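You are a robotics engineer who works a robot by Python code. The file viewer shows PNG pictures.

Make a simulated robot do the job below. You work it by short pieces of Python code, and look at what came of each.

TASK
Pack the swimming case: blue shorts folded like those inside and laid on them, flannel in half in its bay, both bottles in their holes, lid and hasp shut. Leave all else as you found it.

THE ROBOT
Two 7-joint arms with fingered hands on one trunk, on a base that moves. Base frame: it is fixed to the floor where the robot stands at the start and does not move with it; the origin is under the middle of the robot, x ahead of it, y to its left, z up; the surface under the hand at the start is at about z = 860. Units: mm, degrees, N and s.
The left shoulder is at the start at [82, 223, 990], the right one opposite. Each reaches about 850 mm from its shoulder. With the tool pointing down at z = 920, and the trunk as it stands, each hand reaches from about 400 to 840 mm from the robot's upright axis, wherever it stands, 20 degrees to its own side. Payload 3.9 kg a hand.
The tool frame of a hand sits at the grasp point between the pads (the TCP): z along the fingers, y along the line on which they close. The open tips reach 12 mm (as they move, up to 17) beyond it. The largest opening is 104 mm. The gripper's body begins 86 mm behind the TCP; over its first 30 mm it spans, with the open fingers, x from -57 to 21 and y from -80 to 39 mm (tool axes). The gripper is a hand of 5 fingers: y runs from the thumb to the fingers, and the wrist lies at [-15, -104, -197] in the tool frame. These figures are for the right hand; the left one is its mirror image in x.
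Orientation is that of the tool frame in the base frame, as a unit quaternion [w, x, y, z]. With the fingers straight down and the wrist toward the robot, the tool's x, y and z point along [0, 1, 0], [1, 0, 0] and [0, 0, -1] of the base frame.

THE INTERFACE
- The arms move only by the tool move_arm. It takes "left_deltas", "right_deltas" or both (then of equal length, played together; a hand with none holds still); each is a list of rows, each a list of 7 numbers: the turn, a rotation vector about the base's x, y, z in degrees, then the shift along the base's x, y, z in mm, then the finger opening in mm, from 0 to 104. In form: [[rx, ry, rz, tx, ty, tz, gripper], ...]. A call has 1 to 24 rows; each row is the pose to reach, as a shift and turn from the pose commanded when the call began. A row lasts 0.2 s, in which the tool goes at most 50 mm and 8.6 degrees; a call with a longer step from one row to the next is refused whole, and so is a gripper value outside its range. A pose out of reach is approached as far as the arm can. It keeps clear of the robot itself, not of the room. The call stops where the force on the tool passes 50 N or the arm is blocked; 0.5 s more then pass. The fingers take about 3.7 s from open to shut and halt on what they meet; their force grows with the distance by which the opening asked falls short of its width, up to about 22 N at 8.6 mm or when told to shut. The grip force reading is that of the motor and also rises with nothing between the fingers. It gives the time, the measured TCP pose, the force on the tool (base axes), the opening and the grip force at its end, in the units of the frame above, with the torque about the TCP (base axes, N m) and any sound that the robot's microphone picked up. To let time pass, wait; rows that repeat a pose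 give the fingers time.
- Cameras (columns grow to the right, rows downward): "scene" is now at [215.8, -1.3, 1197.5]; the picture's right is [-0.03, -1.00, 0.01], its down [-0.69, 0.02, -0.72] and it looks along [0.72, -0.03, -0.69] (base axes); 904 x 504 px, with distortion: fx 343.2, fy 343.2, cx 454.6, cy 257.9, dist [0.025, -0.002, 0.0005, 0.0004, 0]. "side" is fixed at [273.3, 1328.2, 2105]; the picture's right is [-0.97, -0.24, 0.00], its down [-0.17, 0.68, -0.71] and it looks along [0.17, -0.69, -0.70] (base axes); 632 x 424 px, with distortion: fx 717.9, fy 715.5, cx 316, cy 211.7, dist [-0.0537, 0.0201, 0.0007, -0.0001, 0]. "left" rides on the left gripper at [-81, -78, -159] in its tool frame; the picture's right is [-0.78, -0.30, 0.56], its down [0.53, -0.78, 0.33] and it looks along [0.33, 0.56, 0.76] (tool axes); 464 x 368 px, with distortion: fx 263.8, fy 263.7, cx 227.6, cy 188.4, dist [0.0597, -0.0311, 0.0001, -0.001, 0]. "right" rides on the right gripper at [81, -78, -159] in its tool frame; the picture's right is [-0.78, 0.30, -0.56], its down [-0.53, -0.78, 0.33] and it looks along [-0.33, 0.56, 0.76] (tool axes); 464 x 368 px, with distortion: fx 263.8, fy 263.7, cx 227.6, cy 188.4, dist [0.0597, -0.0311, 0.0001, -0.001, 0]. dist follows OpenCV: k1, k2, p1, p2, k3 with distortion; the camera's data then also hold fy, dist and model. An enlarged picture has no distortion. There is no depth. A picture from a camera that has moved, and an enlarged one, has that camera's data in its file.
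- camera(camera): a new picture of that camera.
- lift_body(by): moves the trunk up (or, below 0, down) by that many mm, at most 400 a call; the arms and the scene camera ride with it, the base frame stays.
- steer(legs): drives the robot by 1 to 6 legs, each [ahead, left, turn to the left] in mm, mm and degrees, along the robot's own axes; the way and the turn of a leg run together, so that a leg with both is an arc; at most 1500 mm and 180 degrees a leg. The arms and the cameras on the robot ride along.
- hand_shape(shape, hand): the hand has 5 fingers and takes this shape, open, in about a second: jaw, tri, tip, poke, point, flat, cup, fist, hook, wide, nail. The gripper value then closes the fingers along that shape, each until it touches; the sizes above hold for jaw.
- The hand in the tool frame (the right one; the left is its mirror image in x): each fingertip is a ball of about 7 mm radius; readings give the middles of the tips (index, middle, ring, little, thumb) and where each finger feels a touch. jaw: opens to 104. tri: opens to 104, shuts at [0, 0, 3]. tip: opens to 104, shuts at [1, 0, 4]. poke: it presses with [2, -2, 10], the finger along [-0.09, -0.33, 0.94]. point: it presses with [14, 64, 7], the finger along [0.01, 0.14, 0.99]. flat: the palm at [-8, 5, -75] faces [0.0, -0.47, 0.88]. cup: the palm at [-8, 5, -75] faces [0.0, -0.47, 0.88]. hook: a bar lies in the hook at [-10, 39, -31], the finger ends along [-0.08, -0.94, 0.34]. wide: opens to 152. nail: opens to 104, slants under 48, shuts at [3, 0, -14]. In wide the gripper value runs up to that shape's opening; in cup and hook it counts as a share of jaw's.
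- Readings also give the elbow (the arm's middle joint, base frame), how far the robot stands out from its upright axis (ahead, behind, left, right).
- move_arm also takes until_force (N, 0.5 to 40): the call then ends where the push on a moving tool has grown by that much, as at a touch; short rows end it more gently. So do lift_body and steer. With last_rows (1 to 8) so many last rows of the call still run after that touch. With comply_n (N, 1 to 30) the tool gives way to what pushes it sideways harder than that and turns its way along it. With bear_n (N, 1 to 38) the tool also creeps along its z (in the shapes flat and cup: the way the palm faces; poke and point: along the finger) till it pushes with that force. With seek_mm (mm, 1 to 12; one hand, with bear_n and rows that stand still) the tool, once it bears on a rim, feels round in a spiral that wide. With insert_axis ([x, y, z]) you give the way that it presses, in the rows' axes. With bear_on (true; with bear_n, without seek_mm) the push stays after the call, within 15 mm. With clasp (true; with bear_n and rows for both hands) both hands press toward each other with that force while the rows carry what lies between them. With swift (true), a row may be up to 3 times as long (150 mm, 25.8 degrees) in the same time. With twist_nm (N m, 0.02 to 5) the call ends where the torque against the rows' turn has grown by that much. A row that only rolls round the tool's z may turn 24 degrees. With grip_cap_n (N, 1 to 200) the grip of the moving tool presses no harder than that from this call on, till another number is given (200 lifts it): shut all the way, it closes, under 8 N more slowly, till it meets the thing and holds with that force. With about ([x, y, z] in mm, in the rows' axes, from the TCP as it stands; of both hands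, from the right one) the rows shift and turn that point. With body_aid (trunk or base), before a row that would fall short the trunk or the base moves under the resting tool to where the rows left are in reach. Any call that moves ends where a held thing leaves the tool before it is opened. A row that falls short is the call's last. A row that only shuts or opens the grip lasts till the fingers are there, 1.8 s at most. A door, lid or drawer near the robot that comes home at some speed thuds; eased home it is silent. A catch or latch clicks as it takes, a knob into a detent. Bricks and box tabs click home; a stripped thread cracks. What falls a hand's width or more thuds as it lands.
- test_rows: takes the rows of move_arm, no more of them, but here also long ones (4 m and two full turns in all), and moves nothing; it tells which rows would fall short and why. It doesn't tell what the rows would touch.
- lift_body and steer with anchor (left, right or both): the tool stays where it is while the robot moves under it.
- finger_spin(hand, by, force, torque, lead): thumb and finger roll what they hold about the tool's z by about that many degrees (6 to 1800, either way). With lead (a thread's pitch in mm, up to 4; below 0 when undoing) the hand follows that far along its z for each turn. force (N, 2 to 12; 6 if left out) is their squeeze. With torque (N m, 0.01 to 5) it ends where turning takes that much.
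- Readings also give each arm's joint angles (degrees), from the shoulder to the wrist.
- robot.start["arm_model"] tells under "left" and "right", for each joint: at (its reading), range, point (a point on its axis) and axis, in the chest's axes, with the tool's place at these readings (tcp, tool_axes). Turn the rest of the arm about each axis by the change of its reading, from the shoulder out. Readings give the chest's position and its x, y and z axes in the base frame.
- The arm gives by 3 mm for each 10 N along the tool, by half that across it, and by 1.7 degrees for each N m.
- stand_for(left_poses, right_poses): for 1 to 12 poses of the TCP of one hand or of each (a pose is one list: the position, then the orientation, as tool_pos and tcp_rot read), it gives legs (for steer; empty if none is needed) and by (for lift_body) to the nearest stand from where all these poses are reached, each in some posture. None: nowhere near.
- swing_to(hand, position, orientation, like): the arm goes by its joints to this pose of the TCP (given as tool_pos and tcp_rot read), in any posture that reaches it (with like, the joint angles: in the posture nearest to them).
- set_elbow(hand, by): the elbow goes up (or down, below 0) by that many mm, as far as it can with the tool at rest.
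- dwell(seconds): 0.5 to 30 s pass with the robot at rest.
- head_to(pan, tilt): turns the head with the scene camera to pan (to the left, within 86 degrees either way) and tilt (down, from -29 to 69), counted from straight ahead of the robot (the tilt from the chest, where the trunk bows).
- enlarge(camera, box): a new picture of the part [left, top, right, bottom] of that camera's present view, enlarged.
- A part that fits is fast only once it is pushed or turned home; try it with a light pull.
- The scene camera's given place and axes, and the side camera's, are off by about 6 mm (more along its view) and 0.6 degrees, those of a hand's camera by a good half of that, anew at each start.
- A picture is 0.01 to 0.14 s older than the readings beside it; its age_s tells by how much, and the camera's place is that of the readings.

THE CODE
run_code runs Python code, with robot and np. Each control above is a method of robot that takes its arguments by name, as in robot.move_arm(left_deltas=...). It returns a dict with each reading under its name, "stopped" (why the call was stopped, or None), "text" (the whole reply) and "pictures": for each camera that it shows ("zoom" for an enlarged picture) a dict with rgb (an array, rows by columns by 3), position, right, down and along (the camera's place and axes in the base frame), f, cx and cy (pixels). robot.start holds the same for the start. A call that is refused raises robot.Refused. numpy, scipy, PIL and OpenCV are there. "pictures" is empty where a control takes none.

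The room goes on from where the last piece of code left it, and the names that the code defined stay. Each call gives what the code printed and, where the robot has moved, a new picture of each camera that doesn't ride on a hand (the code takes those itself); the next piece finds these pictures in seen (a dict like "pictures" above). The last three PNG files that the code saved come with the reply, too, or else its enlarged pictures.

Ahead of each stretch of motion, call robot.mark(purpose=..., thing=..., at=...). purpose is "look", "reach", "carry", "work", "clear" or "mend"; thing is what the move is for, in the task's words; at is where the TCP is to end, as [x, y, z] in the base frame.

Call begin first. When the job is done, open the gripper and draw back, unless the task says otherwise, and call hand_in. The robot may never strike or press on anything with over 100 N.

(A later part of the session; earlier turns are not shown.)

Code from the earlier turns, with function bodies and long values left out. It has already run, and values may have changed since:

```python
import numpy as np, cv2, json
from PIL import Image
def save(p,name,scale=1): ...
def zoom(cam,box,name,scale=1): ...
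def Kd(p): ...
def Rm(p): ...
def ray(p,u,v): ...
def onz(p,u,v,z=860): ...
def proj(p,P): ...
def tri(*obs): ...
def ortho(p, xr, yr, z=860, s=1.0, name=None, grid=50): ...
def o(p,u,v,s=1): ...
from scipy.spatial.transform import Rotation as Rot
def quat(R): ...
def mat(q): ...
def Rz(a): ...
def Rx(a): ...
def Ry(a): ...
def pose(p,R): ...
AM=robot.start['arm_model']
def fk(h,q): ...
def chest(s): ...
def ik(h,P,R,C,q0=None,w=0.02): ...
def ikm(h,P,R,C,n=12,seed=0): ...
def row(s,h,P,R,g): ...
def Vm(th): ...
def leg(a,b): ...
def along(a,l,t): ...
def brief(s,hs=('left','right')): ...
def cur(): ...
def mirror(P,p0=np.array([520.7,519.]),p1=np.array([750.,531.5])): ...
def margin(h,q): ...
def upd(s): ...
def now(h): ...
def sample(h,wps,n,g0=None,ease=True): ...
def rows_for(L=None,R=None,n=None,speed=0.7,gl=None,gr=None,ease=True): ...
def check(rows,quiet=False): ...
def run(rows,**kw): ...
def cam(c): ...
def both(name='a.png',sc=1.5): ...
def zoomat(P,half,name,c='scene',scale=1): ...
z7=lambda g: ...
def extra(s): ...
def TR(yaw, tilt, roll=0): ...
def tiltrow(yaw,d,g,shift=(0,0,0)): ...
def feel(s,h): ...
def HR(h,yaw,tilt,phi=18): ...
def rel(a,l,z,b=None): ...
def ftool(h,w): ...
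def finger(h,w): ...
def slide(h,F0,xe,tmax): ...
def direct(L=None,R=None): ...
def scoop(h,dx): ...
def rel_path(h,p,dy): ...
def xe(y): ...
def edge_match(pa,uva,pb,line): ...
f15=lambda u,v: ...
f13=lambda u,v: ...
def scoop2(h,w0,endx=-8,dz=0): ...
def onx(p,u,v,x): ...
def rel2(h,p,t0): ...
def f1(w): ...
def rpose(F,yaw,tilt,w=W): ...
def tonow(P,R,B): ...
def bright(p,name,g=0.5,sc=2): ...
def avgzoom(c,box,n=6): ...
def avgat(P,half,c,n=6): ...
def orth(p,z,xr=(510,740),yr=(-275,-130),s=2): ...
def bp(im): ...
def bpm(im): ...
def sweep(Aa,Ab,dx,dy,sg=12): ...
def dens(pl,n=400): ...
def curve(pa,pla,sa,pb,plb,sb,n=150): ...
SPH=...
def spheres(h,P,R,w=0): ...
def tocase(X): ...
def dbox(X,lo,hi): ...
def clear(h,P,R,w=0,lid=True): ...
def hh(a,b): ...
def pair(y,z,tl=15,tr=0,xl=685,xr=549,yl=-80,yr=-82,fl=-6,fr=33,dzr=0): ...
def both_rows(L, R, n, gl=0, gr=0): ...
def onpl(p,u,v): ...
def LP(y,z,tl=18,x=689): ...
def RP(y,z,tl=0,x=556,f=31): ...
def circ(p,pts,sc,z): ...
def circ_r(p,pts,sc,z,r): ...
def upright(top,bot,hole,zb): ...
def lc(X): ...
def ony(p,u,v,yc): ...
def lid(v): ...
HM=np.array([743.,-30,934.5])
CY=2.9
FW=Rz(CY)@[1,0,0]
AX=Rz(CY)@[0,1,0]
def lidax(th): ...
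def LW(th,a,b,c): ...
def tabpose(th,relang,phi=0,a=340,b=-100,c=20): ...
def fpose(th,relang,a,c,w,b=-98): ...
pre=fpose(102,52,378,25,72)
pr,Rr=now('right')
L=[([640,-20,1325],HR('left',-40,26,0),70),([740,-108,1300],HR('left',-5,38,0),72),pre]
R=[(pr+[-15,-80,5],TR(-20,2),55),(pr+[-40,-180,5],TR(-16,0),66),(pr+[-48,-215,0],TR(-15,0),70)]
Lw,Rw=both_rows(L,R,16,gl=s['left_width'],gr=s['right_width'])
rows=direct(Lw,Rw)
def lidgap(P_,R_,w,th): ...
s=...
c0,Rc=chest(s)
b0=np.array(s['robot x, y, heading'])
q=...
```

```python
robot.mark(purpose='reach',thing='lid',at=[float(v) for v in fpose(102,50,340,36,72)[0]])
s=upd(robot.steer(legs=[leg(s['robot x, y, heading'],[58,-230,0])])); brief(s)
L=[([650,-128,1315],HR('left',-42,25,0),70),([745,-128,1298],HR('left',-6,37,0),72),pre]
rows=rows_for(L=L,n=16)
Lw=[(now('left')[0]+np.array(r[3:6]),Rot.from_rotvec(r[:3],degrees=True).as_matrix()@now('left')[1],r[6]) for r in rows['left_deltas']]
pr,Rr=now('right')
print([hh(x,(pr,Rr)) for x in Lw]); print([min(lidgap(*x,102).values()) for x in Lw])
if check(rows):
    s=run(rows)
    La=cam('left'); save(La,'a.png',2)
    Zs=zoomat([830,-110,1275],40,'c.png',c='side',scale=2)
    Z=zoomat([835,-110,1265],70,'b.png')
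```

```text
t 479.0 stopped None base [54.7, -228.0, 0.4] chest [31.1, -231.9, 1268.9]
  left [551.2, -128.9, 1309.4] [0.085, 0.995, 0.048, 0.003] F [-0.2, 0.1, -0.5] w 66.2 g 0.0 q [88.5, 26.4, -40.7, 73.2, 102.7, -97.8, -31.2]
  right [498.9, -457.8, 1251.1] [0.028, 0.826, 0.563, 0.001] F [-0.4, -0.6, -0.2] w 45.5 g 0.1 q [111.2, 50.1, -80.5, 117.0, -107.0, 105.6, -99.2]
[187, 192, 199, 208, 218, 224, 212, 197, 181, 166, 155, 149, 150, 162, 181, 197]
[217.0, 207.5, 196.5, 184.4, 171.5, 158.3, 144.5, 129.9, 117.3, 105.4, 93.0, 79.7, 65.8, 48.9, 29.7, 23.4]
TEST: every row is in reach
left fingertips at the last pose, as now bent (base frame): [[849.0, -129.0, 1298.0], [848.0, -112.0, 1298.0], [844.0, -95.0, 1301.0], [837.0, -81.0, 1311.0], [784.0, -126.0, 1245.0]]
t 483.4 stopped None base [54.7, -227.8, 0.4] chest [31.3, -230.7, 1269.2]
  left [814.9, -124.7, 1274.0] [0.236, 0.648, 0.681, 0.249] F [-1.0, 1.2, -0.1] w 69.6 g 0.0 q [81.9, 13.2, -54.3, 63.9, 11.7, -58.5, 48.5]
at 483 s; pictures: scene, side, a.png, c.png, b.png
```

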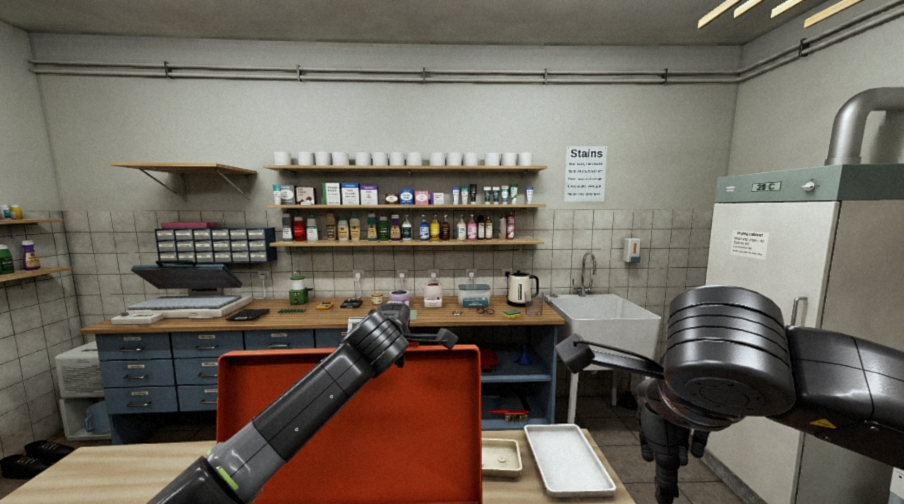

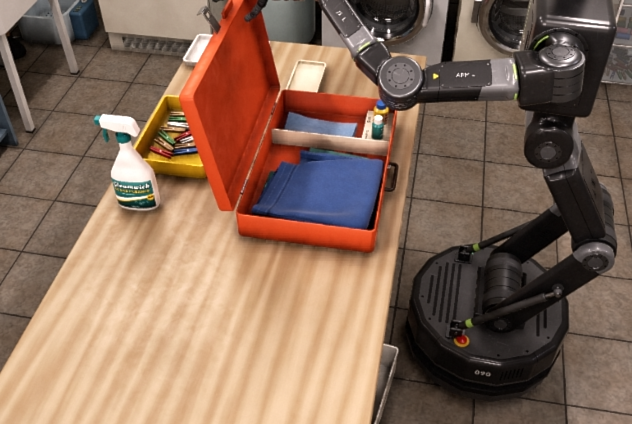

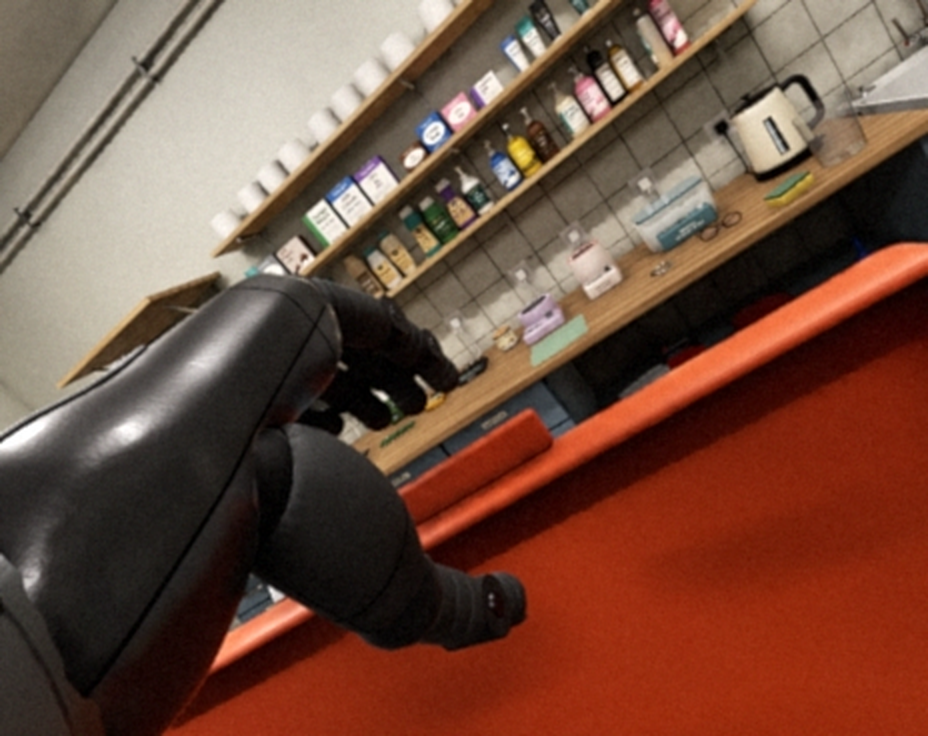

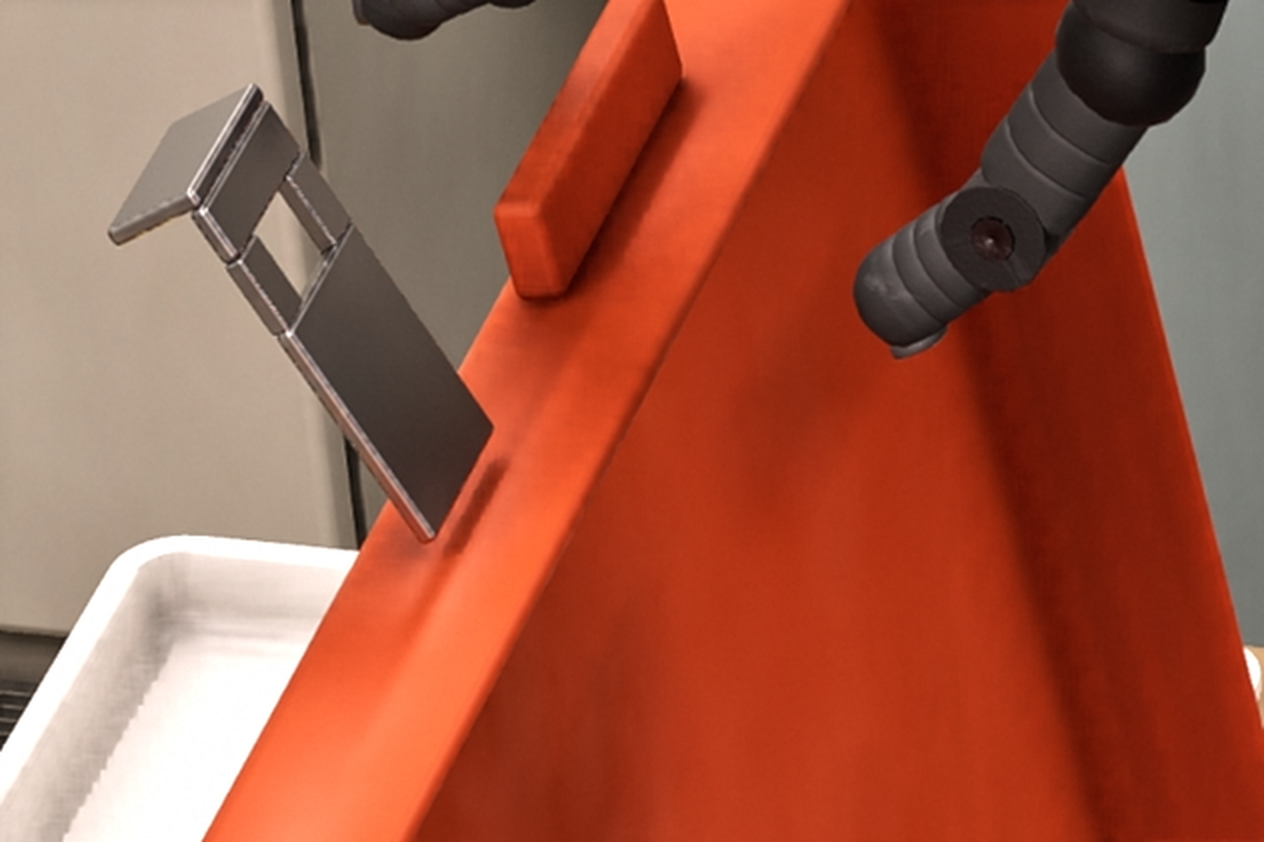

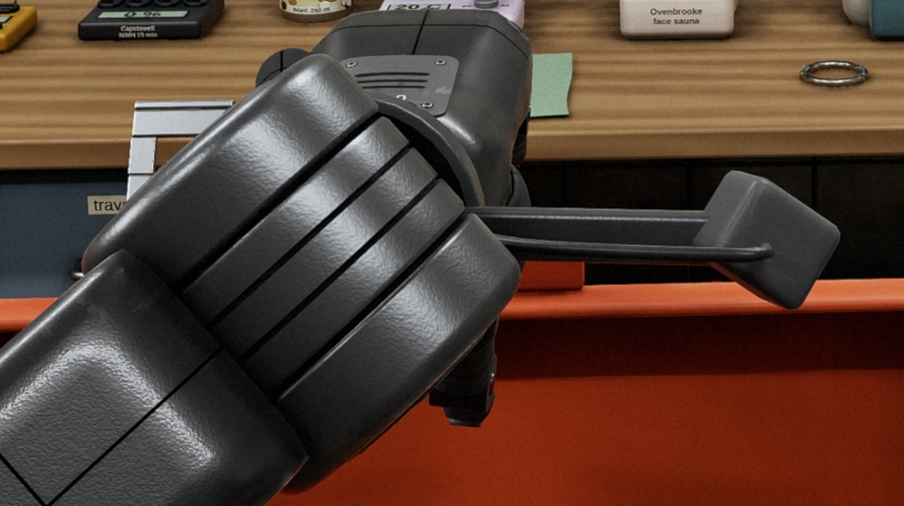

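```python
print(tri(o(La,530,408,2),o(Z,583,263,1)))
print(tri(o(La,553,437,2),o(Z,583,289,1)))
print(tri(o(La,553,437,2),o(Zs,682,75,2)))
print(La['rgb'].shape,Z['rgb'].shape,Zs['rgb'].shape)
P,R=now('left'); print('thumb',P+R@np.array([0,-43.1,3.8]), proj(Zs,P+R@np.array([0,-43.1,3.8]))*2)
for th in (100,101,102,103):
    print(th,[ (proj(Zs,LW(th,a,b,c))[0]*2).round() for a,b,c in ((346,-60,17),(346,-60,23.5),(331,-60,17),(331,-130,17))])
save(cam('scene'),'a.png',1.5); save(cam('side'),'b.png',2); save(cam('left'),'c.png',2)
```

```text
(array([ 839.9, -152. , 1266.5]), [5.3, 5.3])
(array([ 849.6, -149.9, 1250. ]), [2.0, 2.0])
(array([ 838. , -153.8, 1258.4]), [0.6, 0.6])
(368, 464, 3) (506, 904, 3) (421, 632, 3)
thumb [ 784.41566766 -126.18999023 1243.33185022] [[969.97035361 297.44127567]]
100 [array([629., 223.]), array([588., 226.]), array([654., 315.]), array([777.,  87.])]
101 [array([591., 228.]), array([551., 232.]), array([619., 320.]), array([743.,  92.])]
102 [array([554., 234.]), array([514., 238.]), array([583., 325.]), array([708.,  97.])]
103 [array([517., 240.]), array([477., 245.]), array([548., 331.]), array([674., 103.])]
at 483 s; pictures: a.png, b.png, c.png
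```

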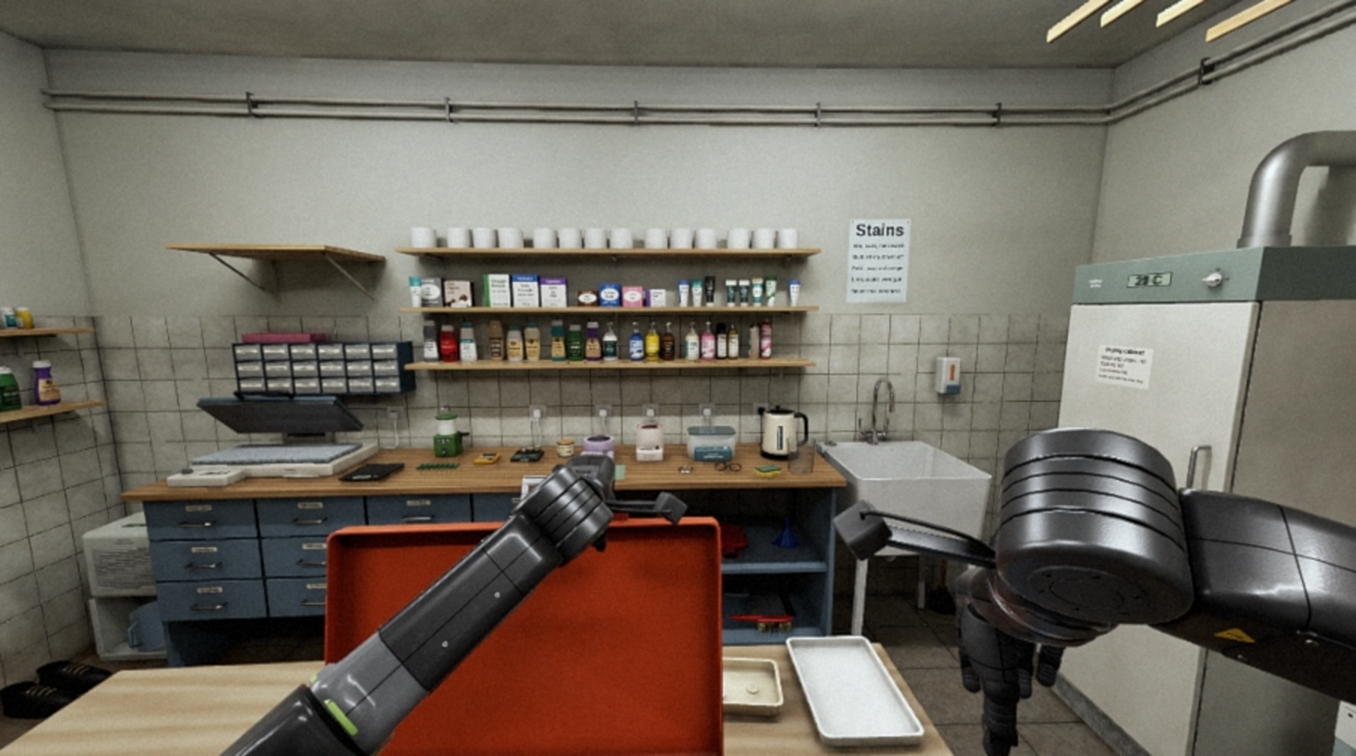

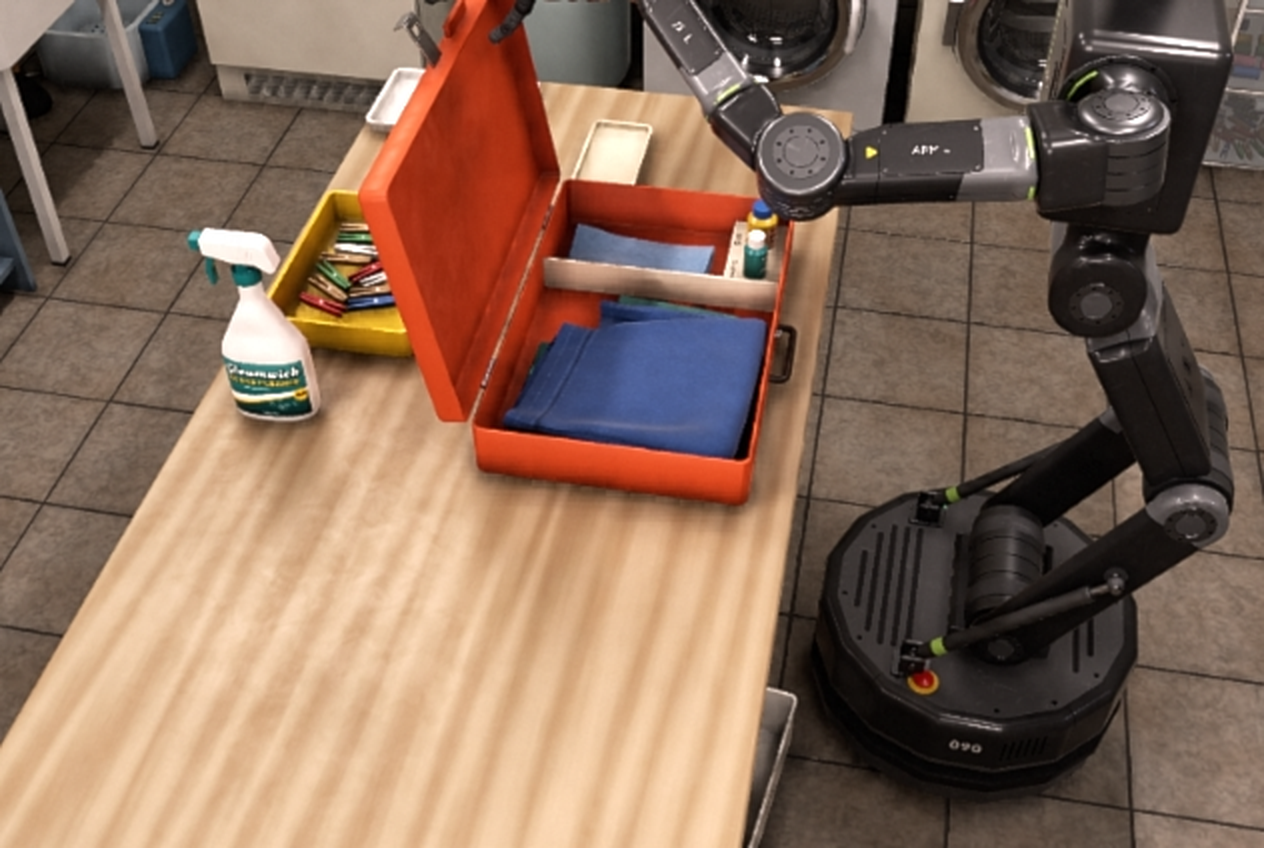

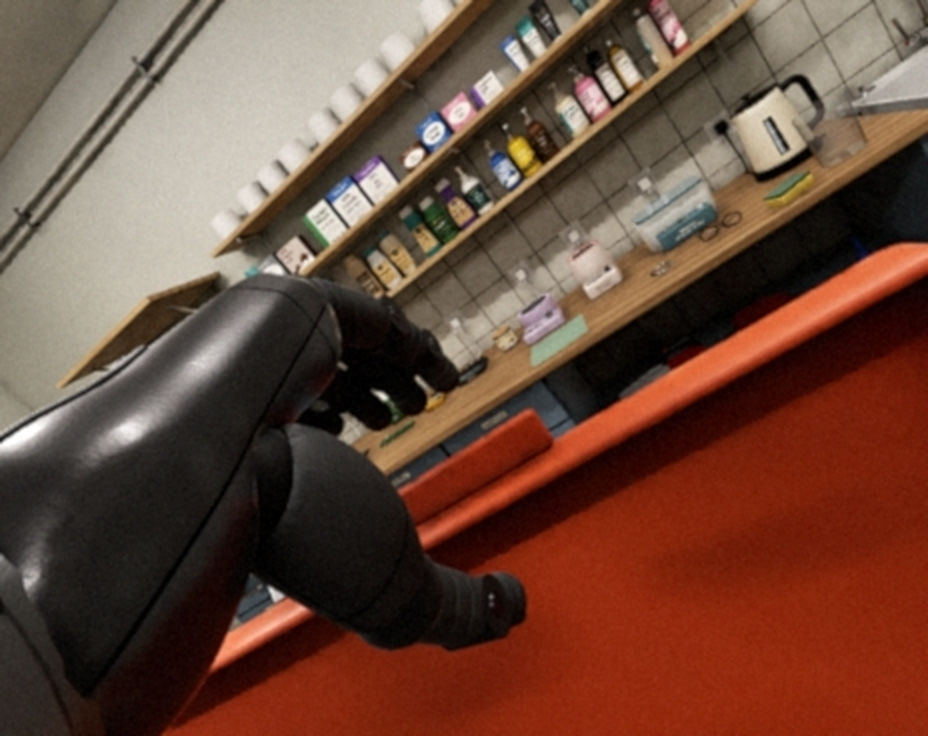

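```python
for th in (100,100.5,101,102):
    print(th,[ (proj(La,LW(th,a,b,c))[0]*2).round() for a,b,c in ((346,-130,17),(331,-130,17),(330,-130,0),(330,-180,0),(330,-90,0))])
# overlay
def ov(p,th,name,scale=2,du=0):
    im=np.array(Image.fromarray(np.asarray(p['rgb']).astype(np.uint8)).resize((p['rgb'].shape[1]*scale,p['rgb'].shape[0]*scale),Image.LANCZOS))
    segs=[((330,-255,0),(330,255,0)),((330,-255,34),(330,255,34)),((346,-130,17),(346,-60,17)),((331,-130,17),(331,-60,17)),((331,-130,17),(346,-130,17)),((331,-60,17),(346,-60,17)),((346,-130,23.5),(346,-60,23.5))]
    for A,B in segs:
        pts=np.array([LW(th,*(np.array(A)+(np.array(B)-np.array(A))*t)) for t in np.linspace(0,1,20)])
        uv=(proj(p,pts)+0.5)*scale-0.5; uv[:,0]+=du
        for u,v in uv:
            if u>-100: cv2.circle(im,(int(u),int(v)),1,(0,255,255),-1)
    Image.fromarray(im).save(name)
ov(La,100.5,'a.png',2); ov(Zs,100.5,'b.png',2,-73)
for args in [(100.5,52,378,25,72),(100.5,50,360,33,72),(100.5,50,340,36,72),(100.5,50,340,30.5,72),(96,35,340,30.5,66),(91,20,340,30.5,58),(85,4,340,30.5,50)]:
    P,R,w=fpose(*args); print(args,P.round(),lidgap(P,R,w,args[0]))
```

```text
100 [array([535., 420.]), array([559., 454.]), array([558., 476.]), array([700., 397.]), array([463., 529.])]
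100.5 [array([536., 418.]), array([559., 451.]), array([558., 472.]), array([698., 394.]), array([465., 525.])]
101 [array([537., 416.]), array([560., 449.]), array([559., 469.]), array([697., 392.]), array([467., 521.])]
102 [array([539., 412.]), array([562., 444.]), array([560., 463.]), array([693., 387.]), array([470., 514.])]
(100.5, 52, 378, 25, 72) [ 807. -127. 1276.] {'wall': 25.9, 'panel': 39.8, 'tab': 23.4, 'hasp': 33.2}
(100.5, 50, 360, 33, 72) [ 810. -127. 1258.] {'wall': 21.5, 'panel': 21.5, 'tab': 6.7, 'hasp': 31.6}
(100.5, 50, 340, 36, 72) [ 810. -127. 1238.] {'wall': 1.5, 'panel': 1.5, 'tab': -4.5, 'hasp': 30.9}
(100.5, 50, 340, 30.5, 72) [ 804. -128. 1239.] {'wall': 1.5, 'panel': 1.5, 'tab': -4.9, 'hasp': 31.9}
(96, 35, 340, 30.5, 66) [ 777. -129. 1254.] {'wall': 1.9, 'panel': 1.9, 'tab': -5.0, 'hasp': 29.4}
(91, 20, 340, 30.5, 58) [ 749. -130. 1266.] {'wall': 2.3, 'panel': 2.4, 'tab': -4.8, 'hasp': 28.5}
(85, 4, 340, 30.5, 50) [ 717. -132. 1275.] {'wall': 2.9, 'panel': 3.0, 'tab': -4.2, 'hasp': 28.5}
at 483 s; pictures: a.png, b.png
```

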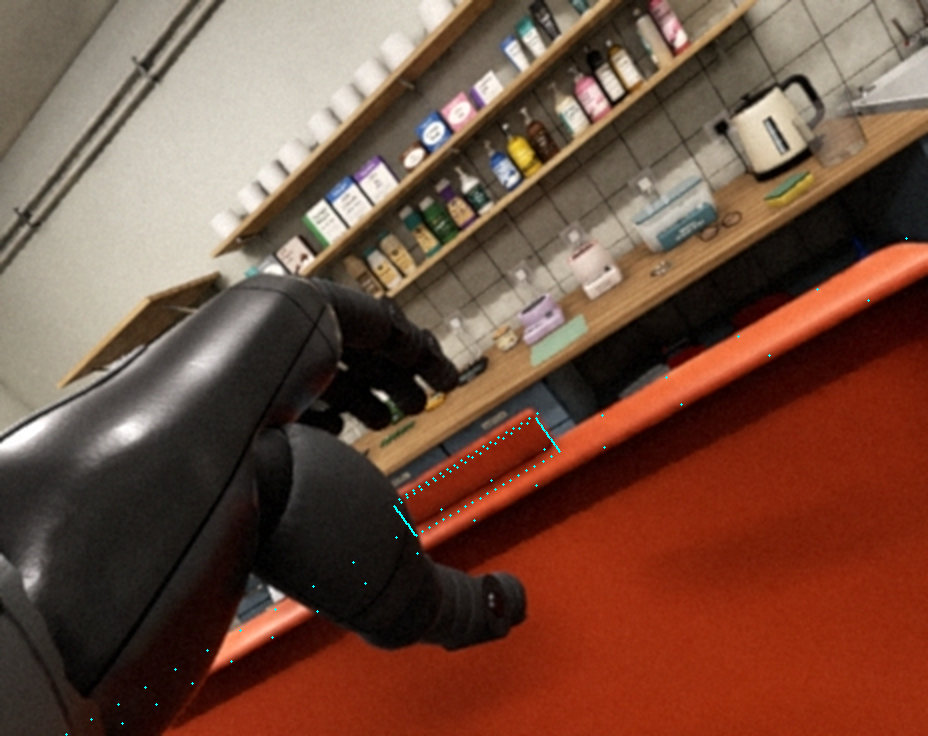

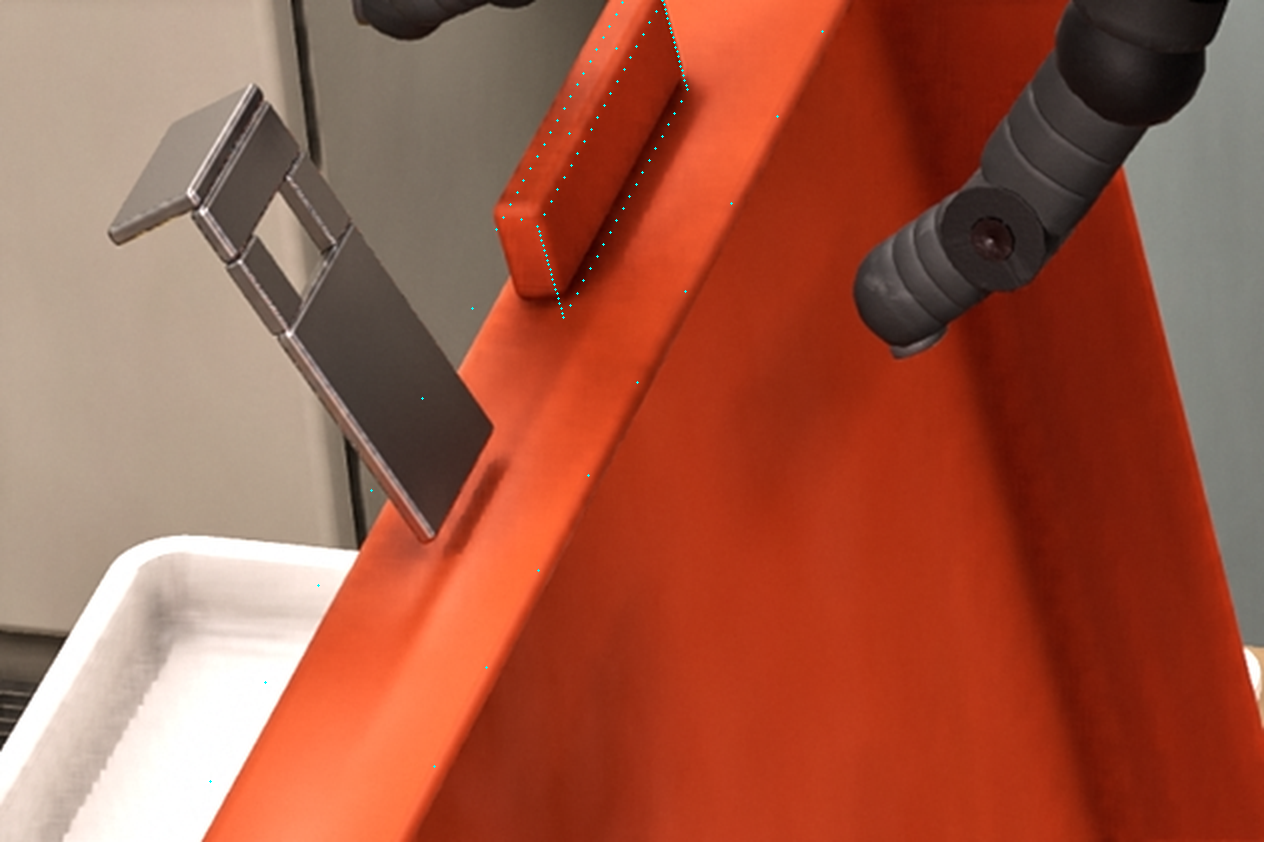

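```python
print(SPH.round(1))
DA=3.5
def lidgap2(P_,R_,w,th,da=None):
    da=DA if da is None else da
    X,r=spheres('left',P_,R_,w); ea,ec=lidax(th); Y=np.stack([(X-HM)@ea-da,(X-HM)@AX,(X-HM)@ec],1)
    B={'wall':((325,-255,0),(330,255,34)),'panel':((0,-255,30),(330,255,34)),'tab':((330,-130,17),(346,-60,23.5)),'hasp':((332,-16,12),(395,19,48))}
    out={}
    for k,v in B.items():
        d=dbox(Y,*v)-r; i=np.argsort(d)[:(4 if k=='tab' else 1)]; out[k]=[(int(j),round(float(d[j]),1)) for j in i]
    return out
for b in (-98,-92):
  for args in [(100.5,50,363,34,72),(100.5,50,343,38,72),(100.5,50,343,34,72),(96,35,343,32,66),(91,20,343,31,58),(85,4,343,30.5,50)]:
    P,R,w=fpose(*args,b=b); print(b,args,P.round(),lidgap2(P,R,w,args[0]))
```

```text
[[   7.    5.    4.    7.]
 [   8.   17.  -10.    9.]
 [  10.   33.  -33.   10.]
 [  11.   28.  -76.   12.]
 [ -11.    5.    4.    7.]
 [ -11.   19.  -10.    9.]
 [ -11.   36.  -36.   10.]
 [ -10.   28.  -80.   12.]
 [ -28.    3.    1.    7.]
 [ -28.   18.  -14.    9.]
 [ -29.   33.  -38.   10.]
 [ -29.   26.  -80.   12.]
 [ -43.    4.  -12.    7.]
 [ -45.   15.  -25.    8.]
 [ -47.   27.  -45.    9.]
 [ -46.   22.  -82.   12.]
 [   0.   -8.    3.    7.]
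 [   0.  -22.  -14.    9.]
 [   0.  -32.  -28.    9.]
 [   0.  -42.  -42.   11.]
 [   0.  -50.  -60.   15.]
 [   0.  -58.  -80.   20.]
 [ -17.   -5. -100.   40.]
 [ -15.  -65. -150.   40.]
 [ -15. -104. -197.   55.]
 [  81.  -78. -159.   26.]
 [  45.  -85. -165.   12.]]
-98 (100.5, 50, 363, 34, 72) [ 812. -127. 1261.] {'wall': [(0, 21.0)], 'panel': [(0, 21.0)], 'tab': [(8, 6.6), (4, 8.1), (0, 8.1), (12, 10.5)], 'hasp': [(13, 31.6)]}
-98 (100.5, 50, 343, 38, 72) [ 812. -127. 1241.] {'wall': [(8, 1.4)], 'panel': [(8, 1.4)], 'tab': [(12, -4.5), (9, 0.4), (1, 0.9), (8, 2.6)], 'hasp': [(14, 30.3)]}
-98 (100.5, 50, 343, 34, 72) [ 808. -127. 1241.] {'wall': [(0, 1.0)], 'panel': [(0, 1.0)], 'tab': [(12, -4.4), (1, -1.5), (8, -1.4), (9, -0.3)], 'hasp': [(13, 31.6)]}
-98 (96, 35, 343, 32, 66) [ 779. -129. 1256.] {'wall': [(0, 1.4)], 'panel': [(0, 1.4)], 'tab': [(12, -3.7), (8, -3.5), (4, -0.1), (0, -0.1)], 'hasp': [(14, 29.1)]}
-98 (91, 20, 343, 31, 58) [ 750. -130. 1269.] {'wall': [(0, 1.8)], 'panel': [(0, 1.9)], 'tab': [(8, -4.3), (4, -1.4), (0, -1.4), (12, -0.5)], 'hasp': [(14, 28.5)]}
-98 (85, 4, 343, 30.5, 50) [ 716. -132. 1278.] {'wall': [(0, 2.4)], 'panel': [(0, 2.5)], 'tab': [(8, -4.2), (4, -2.0), (0, -2.0), (12, 2.3)], 'hasp': [(14, 28.5)]}
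-92 (100.5, 50, 363, 34, 72) [ 812. -121. 1261.] {'wall': [(0, 21.0)], 'panel': [(0, 21.0)], 'tab': [(8, 6.6), (4, 8.1), (0, 8.1), (12, 12.3)], 'hasp': [(13, 25.6)]}
-92 (100.5, 50, 343, 38, 72) [ 812. -121. 1241.] {'wall': [(8, 1.4)], 'panel': [(8, 1.4)], 'tab': [(9, 0.4), (1, 0.9), (12, 1.5), (8, 2.6)], 'hasp': [(14, 24.6)]}
-92 (100.5, 50, 343, 34, 72) [ 808. -121. 1241.] {'wall': [(0, 1.0)], 'panel': [(0, 1.0)], 'tab': [(1, -1.5), (8, -1.4), (9, -0.3), (5, 0.4)], 'hasp': [(13, 25.6)]}
-92 (96, 35, 343, 32, 66) [ 778. -123. 1256.] {'wall': [(0, 1.4)], 'panel': [(0, 1.4)], 'tab': [(8, -3.5), (0, -0.1), (4, -0.1), (1, 0.9)], 'hasp': [(14, 23.3)]}
-92 (91, 20, 343, 31, 58) [ 749. -124. 1269.] {'wall': [(0, 1.8)], 'panel': [(4, 1.9)], 'tab': [(8, -4.3), (0, -1.4), (4, -1.4), (1, 3.4)], 'hasp': [(14, 22.5)]}
-92 (85, 4, 343, 30.5, 50) [ 716. -126. 1278.] {'wall': [(0, 2.4)], 'panel': [(0, 2.5)], 'tab': [(8, -4.2), (4, -2.0), (0, -2.0), (12, 5.4)], 'hasp': [(14, 22.5)]}
at 483 s; pictures: none, as the robot has not moved
```

```python
B0=-92
w1=[fpose(100.5,51,362,35,72,b=B0),fpose(100.5,50,344,38,72,b=B0)]
w2=[fpose(100,47,343.5,34.5,70,b=B0),fpose(96,34,343.5,33,62,b=B0),fpose(91,19,343.5,32.5,50,b=B0),fpose(85,3,343.5,32.5,38,b=B0)]
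rows=rows_for(L=w1,n=6)
check(rows_for(L=w1+w2,n=20))
robot.mark(purpose='reach',thing='lid',at=[float(x) for x in w1[-1][0].round()])
s=run(rows,until_force=5); feel(s,'left')
if not s['stopped']:
    Lb=cam('left'); 
    robot.mark(purpose='work',thing='lid',at=[float(x) for x in w2[-1][0].round()])
    s=run(rows_for(L=w2,n=16),until_force=9); feel(s,'left')
La=cam('left'); ov(La,85,'a.png',2)
Zs=zoomat(LW(85,335,-70,17),42,'b.png','side',2)
```

```text
TEST: every row is in reach
left fingertips at the last pose, as now bent (base frame): [[767.0, -129.0, 1282.0], [766.0, -112.0, 1282.0], [766.0, -95.0, 1286.0], [763.0, -81.0, 1299.0], [681.0, -127.0, 1271.0]]
t 485.3 stopped None base [54.7, -227.8, 0.4] chest [31.1, -230.6, 1269.4]
  left [812.0, -120.5, 1241.5] [0.231, 0.65, 0.681, 0.245] F [-1.0, 1.2, 0.3] w 70.3 g 0.1 q [78.7, 14.9, -55.6, 66.4, 10.2, -57.8, 50.9]
   tilt 39.4 T [-0.06, -0.04, -0.16] Ttool [-0.04 -0.15  0.08] meanF None touch None 
   tips [[-5.8, 43.1, 4.7], [11.0, 43.0, 3.5], [27.2, 44.2, -0.4], [41.9, 43.8, -12.4], [1.1, -44.1, 3.5]]
t 490.4 stopped None base [54.7, -227.8, 0.4] chest [31.4, -230.6, 1269.4]
  left [724.4, -125.9, 1280.3] [0.05, 0.685, 0.725, 0.053] F [0.4, 0.7, -0.1] w 39.2 g 0.0 q [91.4, 10.1, -48.5, 59.7, 36.5, -90.5, 35.4]
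   tilt 8.4 T [-0.02, -0.07, -0.02] Ttool [-0.07 -0.03  0.02] meanF None touch [[-6.2, 19.5, 3.5], None, None, None, None] 
   tips [[-5.3, 26.9, 3.9], [11.3, 26.4, 4.0], [28.0, 27.0, 1.7], [42.1, 29.2, -12.0], [-0.4, -26.6, 3.2]]
at 490 s; pictures: scene, side, a.png, b.png
```

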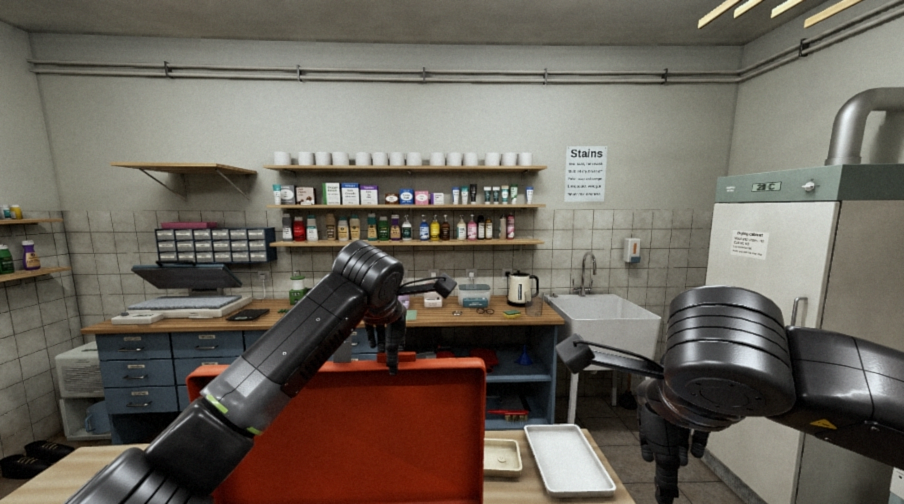

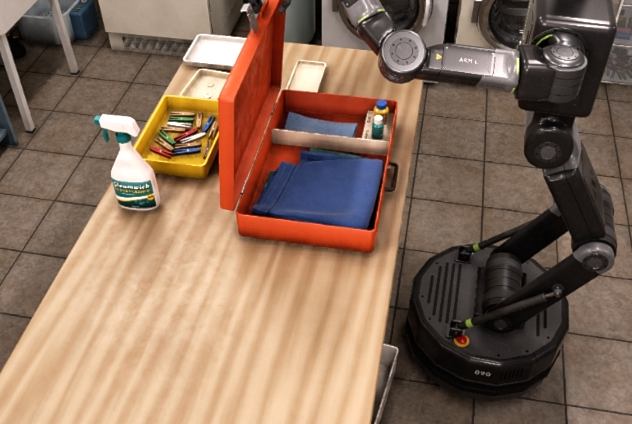

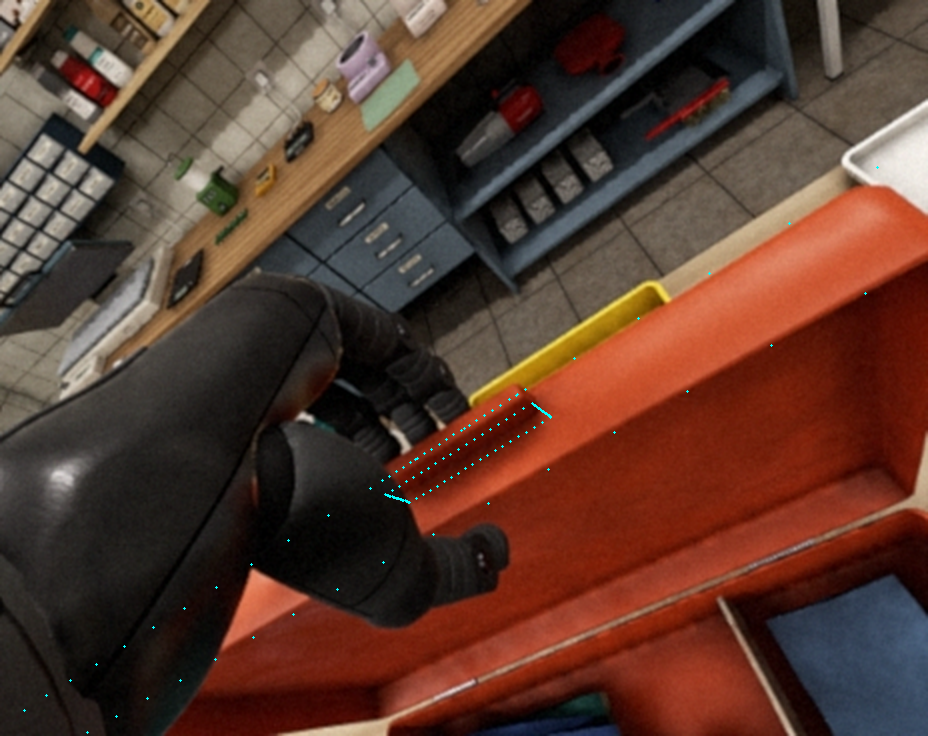

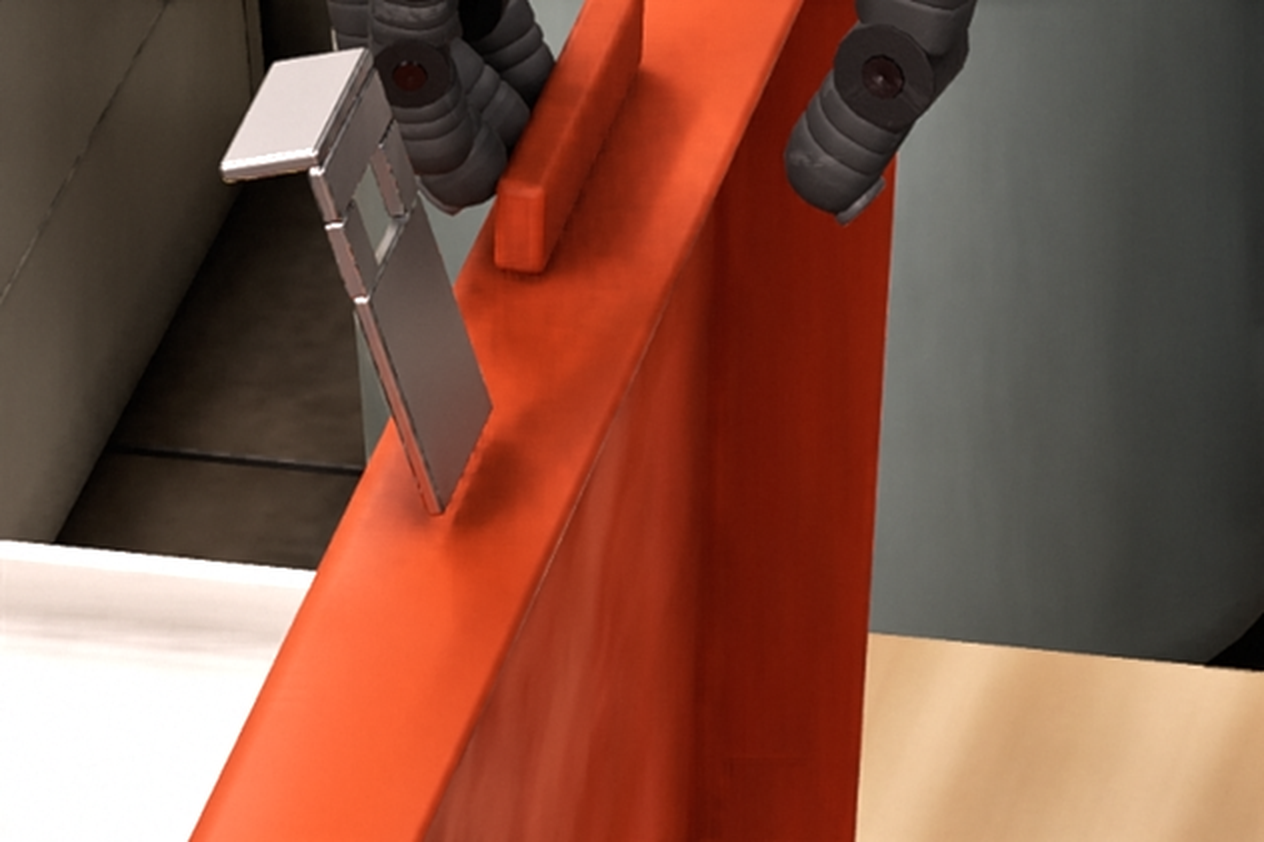

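```python
def lidc(X,th):
    ea,ec=lidax(th); X=np.atleast_2d(X); return np.stack([(X-HM)@ea,(X-HM)@AX,(X-HM)@ec],1).round(1)
def tipsW(s,h='left'):
    return np.array(s[h+'_fingertips'])@mat(s[h+'_tcp_rot']).T+np.array(s[h+'_tool_pos'])
T=tipsW(s); print(T.round(1)); print(lidc(T,85))
print((proj(Zs,T)*2+0.5).round())
for th in (84.5,85,85.5,86):
    print(th,[(proj(Zs,LW(th,a,b,c))[0]*2+.5).round() for a,b,c in ((349.5,-60,17),(349.5,-60,23.5),(333.5,-60,17),(333.5,-130,17))])
zl=avgat(T[0]*0.5+T[4]*0.5,70,'left',6); save(zl,'a.png',2)
zz=avgat(T[0]*0.5+T[4]*0.5,50,'scene',6); save(zz,'c.png',1.3)
print((proj(zl,T)*2).round(), (proj(zz,T)*1.3).round())
```

```text
[[ 751.8 -129.7 1280.4]
 [ 750.4 -113.1 1280.2]
 [ 749.7  -96.4 1282.5]
 [ 749.1  -82.3 1296.4]
 [ 698.6 -127.8 1273.3]]
[[ 344.2 -100.    33.9]
 [ 344.1  -83.4   33.3]
 [ 346.4  -66.7   33.7]
 [ 360.2  -52.6   35. ]
 [ 341.8  -95.4  -19.6]]
[[578.  82.]
 [557. 135.]
 [529. 173.]
 [502. 136.]
 [903. 169.]]
84.5 [array([644., 198.]), array([603., 190.]), array([639., 290.]), array([742.,  72.])]
85 [array([625., 195.]), array([584., 188.]), array([621., 288.]), array([724.,  69.])]
85.5 [array([606., 193.]), array([564., 186.]), array([603., 286.]), array([706.,  67.])]
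86 [array([586., 191.]), array([545., 184.]), array([584., 283.]), array([688.,  65.])]
[[415. 173.]
 [311. 247.]
 [196. 306.]
 [ 32. 322.]
 [531. 624.]] [[624. 241.]
 [517. 246.]
 [409. 233.]
 [314. 150.]
 [554. 440.]]
at 490 s; pictures: a.png, c.png
```

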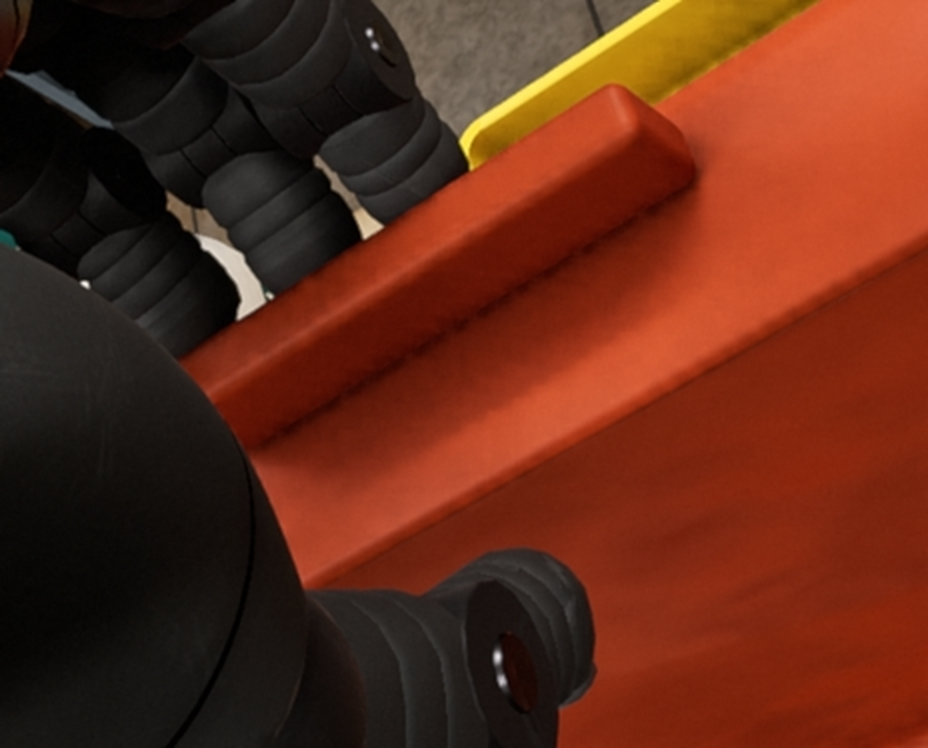

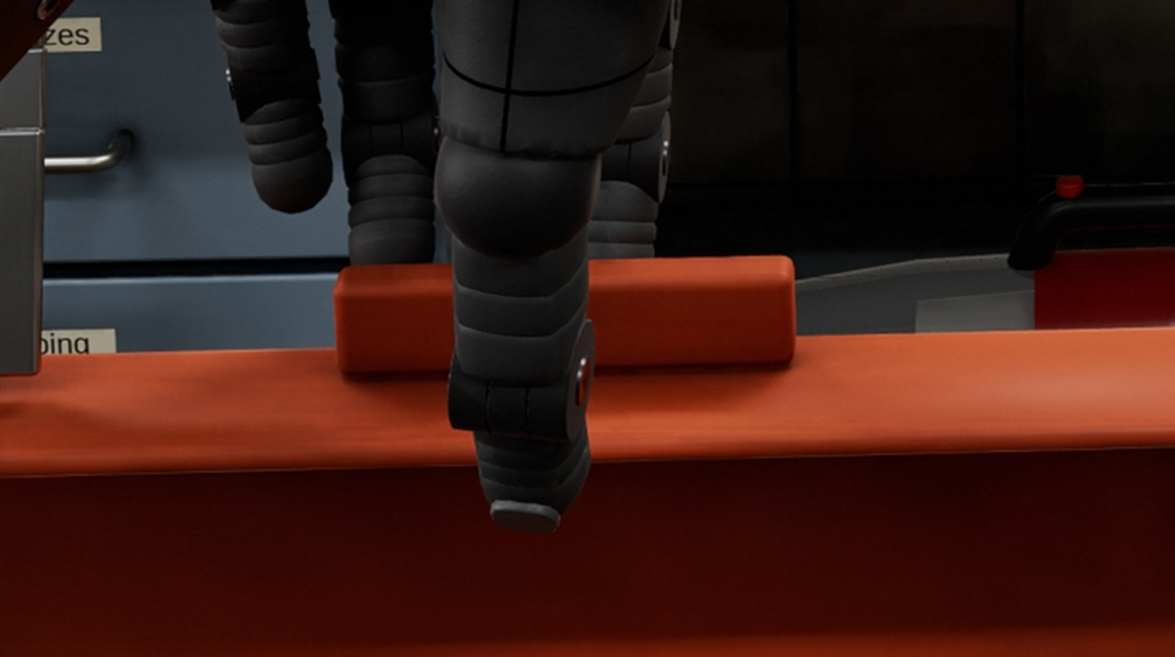

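```python
for name,(ul,vl),(uz,vz),(us,vs) in (('base',(697,175),(795,362),(643,66)),('topfront',(634,122),(795,270),None or (645,-25))):
    X,e=tri(o(zl,ul,vl,2),o(zz,uz+22,vz-32,1.3)); print(name,X,e,lidc(X,85.3))
    X,e=tri(o(zl,ul,vl,2),o(Zs,us+68,vs+4,2)); print(name,X,e,lidc(X,85.3))
print(lidc(T,85.3))
print((proj(zl,[LW(85.3,333.5,-130,17),LW(85.3,349.5,-130,17),LW(85.3,349.5,-130,23.5),LW(85.3,333.5,-130,0)])*2).round())
# reach along the swing
q=np.array(s['left_joint angles'])
for th,rel,bx in ((83,0,55),(70,0,55),(60,-1,55),(50,-3,55),(40,-4,55),(60,-1,-140),(50,-3,-140),(40,-4,-140),(20,-10,-140),(0,-14,-140)):
    P,R=tabpose(th,rel,a=343,b=-95); c,Rc=chest(s); c=np.array(c)+[bx-54.7,0,0]
    q,e,er,pts=ik('left',P,R,(c,Rc),q); print(th,rel,bx,P.round(),q.round(),round(e,1),round(er,1),'elbow',pts[3].round())
print(AM['left']['range'])
```

```text
base [ 737.3 -160.7 1272.7] [0.8, 0.8] [[ 338.1 -130.2   15.4]]
base [ 739.5 -158.7 1269.2] [0.5, 0.5] [[ 334.4 -128.4   17.5]]
topfront [ 736.1 -161.2 1288. ] [0.6, 0.6] [[ 353.4 -130.7   15.5]]
topfront [ 738.5 -159.3 1284.6] [0.3, 0.3] [[ 349.8 -128.9   17.7]]
[[ 344.4 -100.    32.1]
 [ 344.3  -83.4   31.5]
 [ 346.6  -66.7   31.9]
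 [ 360.4  -52.6   33.1]
 [ 341.7  -95.4  -21.4]]
[[716. 176.]
 [647. 125.]
 [627.  78.]
 [774. 304.]]
83 0 55 [ 725. -126. 1281.] [ 92.   9. -48.  57.  37. -90.  34.] 0.0 0.0 elbow [ 394.   31. 1295.]
70 0 55 [ 648. -130. 1267.] [ 80.  20. -48.  96.  29. -98.  49.] 0.0 0.0 elbow [ 379.   93. 1231.]
60 -1 55 [ 592. -133. 1245.] [  73.   25.  -51.  116.   20. -102.   57.] 0.0 0.0 elbow [ 362.  119. 1195.]
50 -3 55 [ 541. -135. 1213.] [  67.   29.  -57.  131.    8. -105.   64.] 0.0 0.0 elbow [ 344.  136. 1163.]
40 -4 55 [ 496. -138. 1173.] [  59.   31.  -70.  141.  -14. -106.   69.] 0.0 0.0 elbow [ 321.  147. 1128.]
60 -1 -140 [ 592. -133. 1245.] [ 81.  12. -52.  66.  20. -68.  44.] 0.0 0.0 elbow [ 196.   47. 1234.]
50 -3 -140 [ 541. -135. 1213.] [ 71.  20. -54.  88.   8. -72.  54.] 0.0 0.0 elbow [ 174.   88. 1177.]
40 -4 -140 [ 496. -138. 1173.] [ 60.  25. -57. 102.  -9. -72.  64.] 0.0 0.0 elbow [ 143.  114. 1126.]
20 -10 -140 [ 430. -141. 1072.] [ 43.  29. -69. 108. -45. -70.  86.] 0.0 0.0 elbow [  79.  137. 1059.]
0 -14 -140 [ 402. -142.  955.] [ 36.  24. -84.  83. -78. -80. 118.] 0.0 0.0 elbow [  58.  108. 1024.]
[[-66.0, 170.0], [-23.0, 147.0], [-147.0, 147.0], [2.0, 144.0], [-164.0, 164.0], [-115.0, 115.0], [-172.0, 172.0]]
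at 490 s; pictures: none, as the robot has not moved
```

```python
AT,BT,CT=344.5,-95,21.5
P,R=tabpose(83.5,0,a=AT,b=BT,c=CT); print(P, now('left')[0])
rows=rows_for(L=[(P,R,32)],n=3)
rows['left_deltas']+= [rows['left_deltas'][-1][:6]+[0]]*2
robot.mark(purpose='work',thing='lid',at=[float(x) for x in P.round()])
s=run(rows,grip_cap_n=10); feel(s,'left')
T=tipsW(s); print(lidc(T,83.5))
zl=avgat(T[0]*0.5+T[4]*0.5,70,'left',4); save(zl,'a.png',2)
Zs=zoomat(LW(83.5,335,-70,17),42,'b.png','side',2)
zz=avgat(T[0]*0.5+T[4]*0.5,50,'scene',4); save(zz,'c.png',1.3)
```

```text
[ 729.79649955 -125.79067755 1282.69687487] [ 724.4 -125.9 1280.3]
t 494.8 stopped None base [54.7, -227.8, 0.4] chest [31.2, -230.7, 1269.4]
  left [728.8, -125.4, 1282.4] [0.04, 0.687, 0.724, 0.04] F [-0.7, 0.4, -0.1] w 10.4 g 9.5 q [92.9, 8.6, -48.0, 54.9, 37.5, -90.0, 33.2]
   tilt 6.5 T [-0.02, -0.08, -0.02] Ttool [-0.08 -0.03  0.02] meanF [-0.64, 0.38, -0.25] touch [[-5.5, 10.4, 2.4], [11.6, 10.2, 3.7], [27.0, 11.5, 0.3], None, [-0.2, 2.1, 2.4]] 
   tips [[-6.1, 15.4, 3.8], [11.0, 16.1, 3.5], [27.0, 15.9, -0.3], [42.8, 15.3, -13.8], [0.2, -3.5, 1.6]]
[[ 344.  -100.6   35.9]
 [ 344.3  -83.5   36.6]
 [ 348.   -67.5   36.3]
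 [ 361.5  -51.7   35.7]
 [ 346.2  -94.4   17. ]]
at 495 s; pictures: scene, side, a.png, b.png, c.png
```

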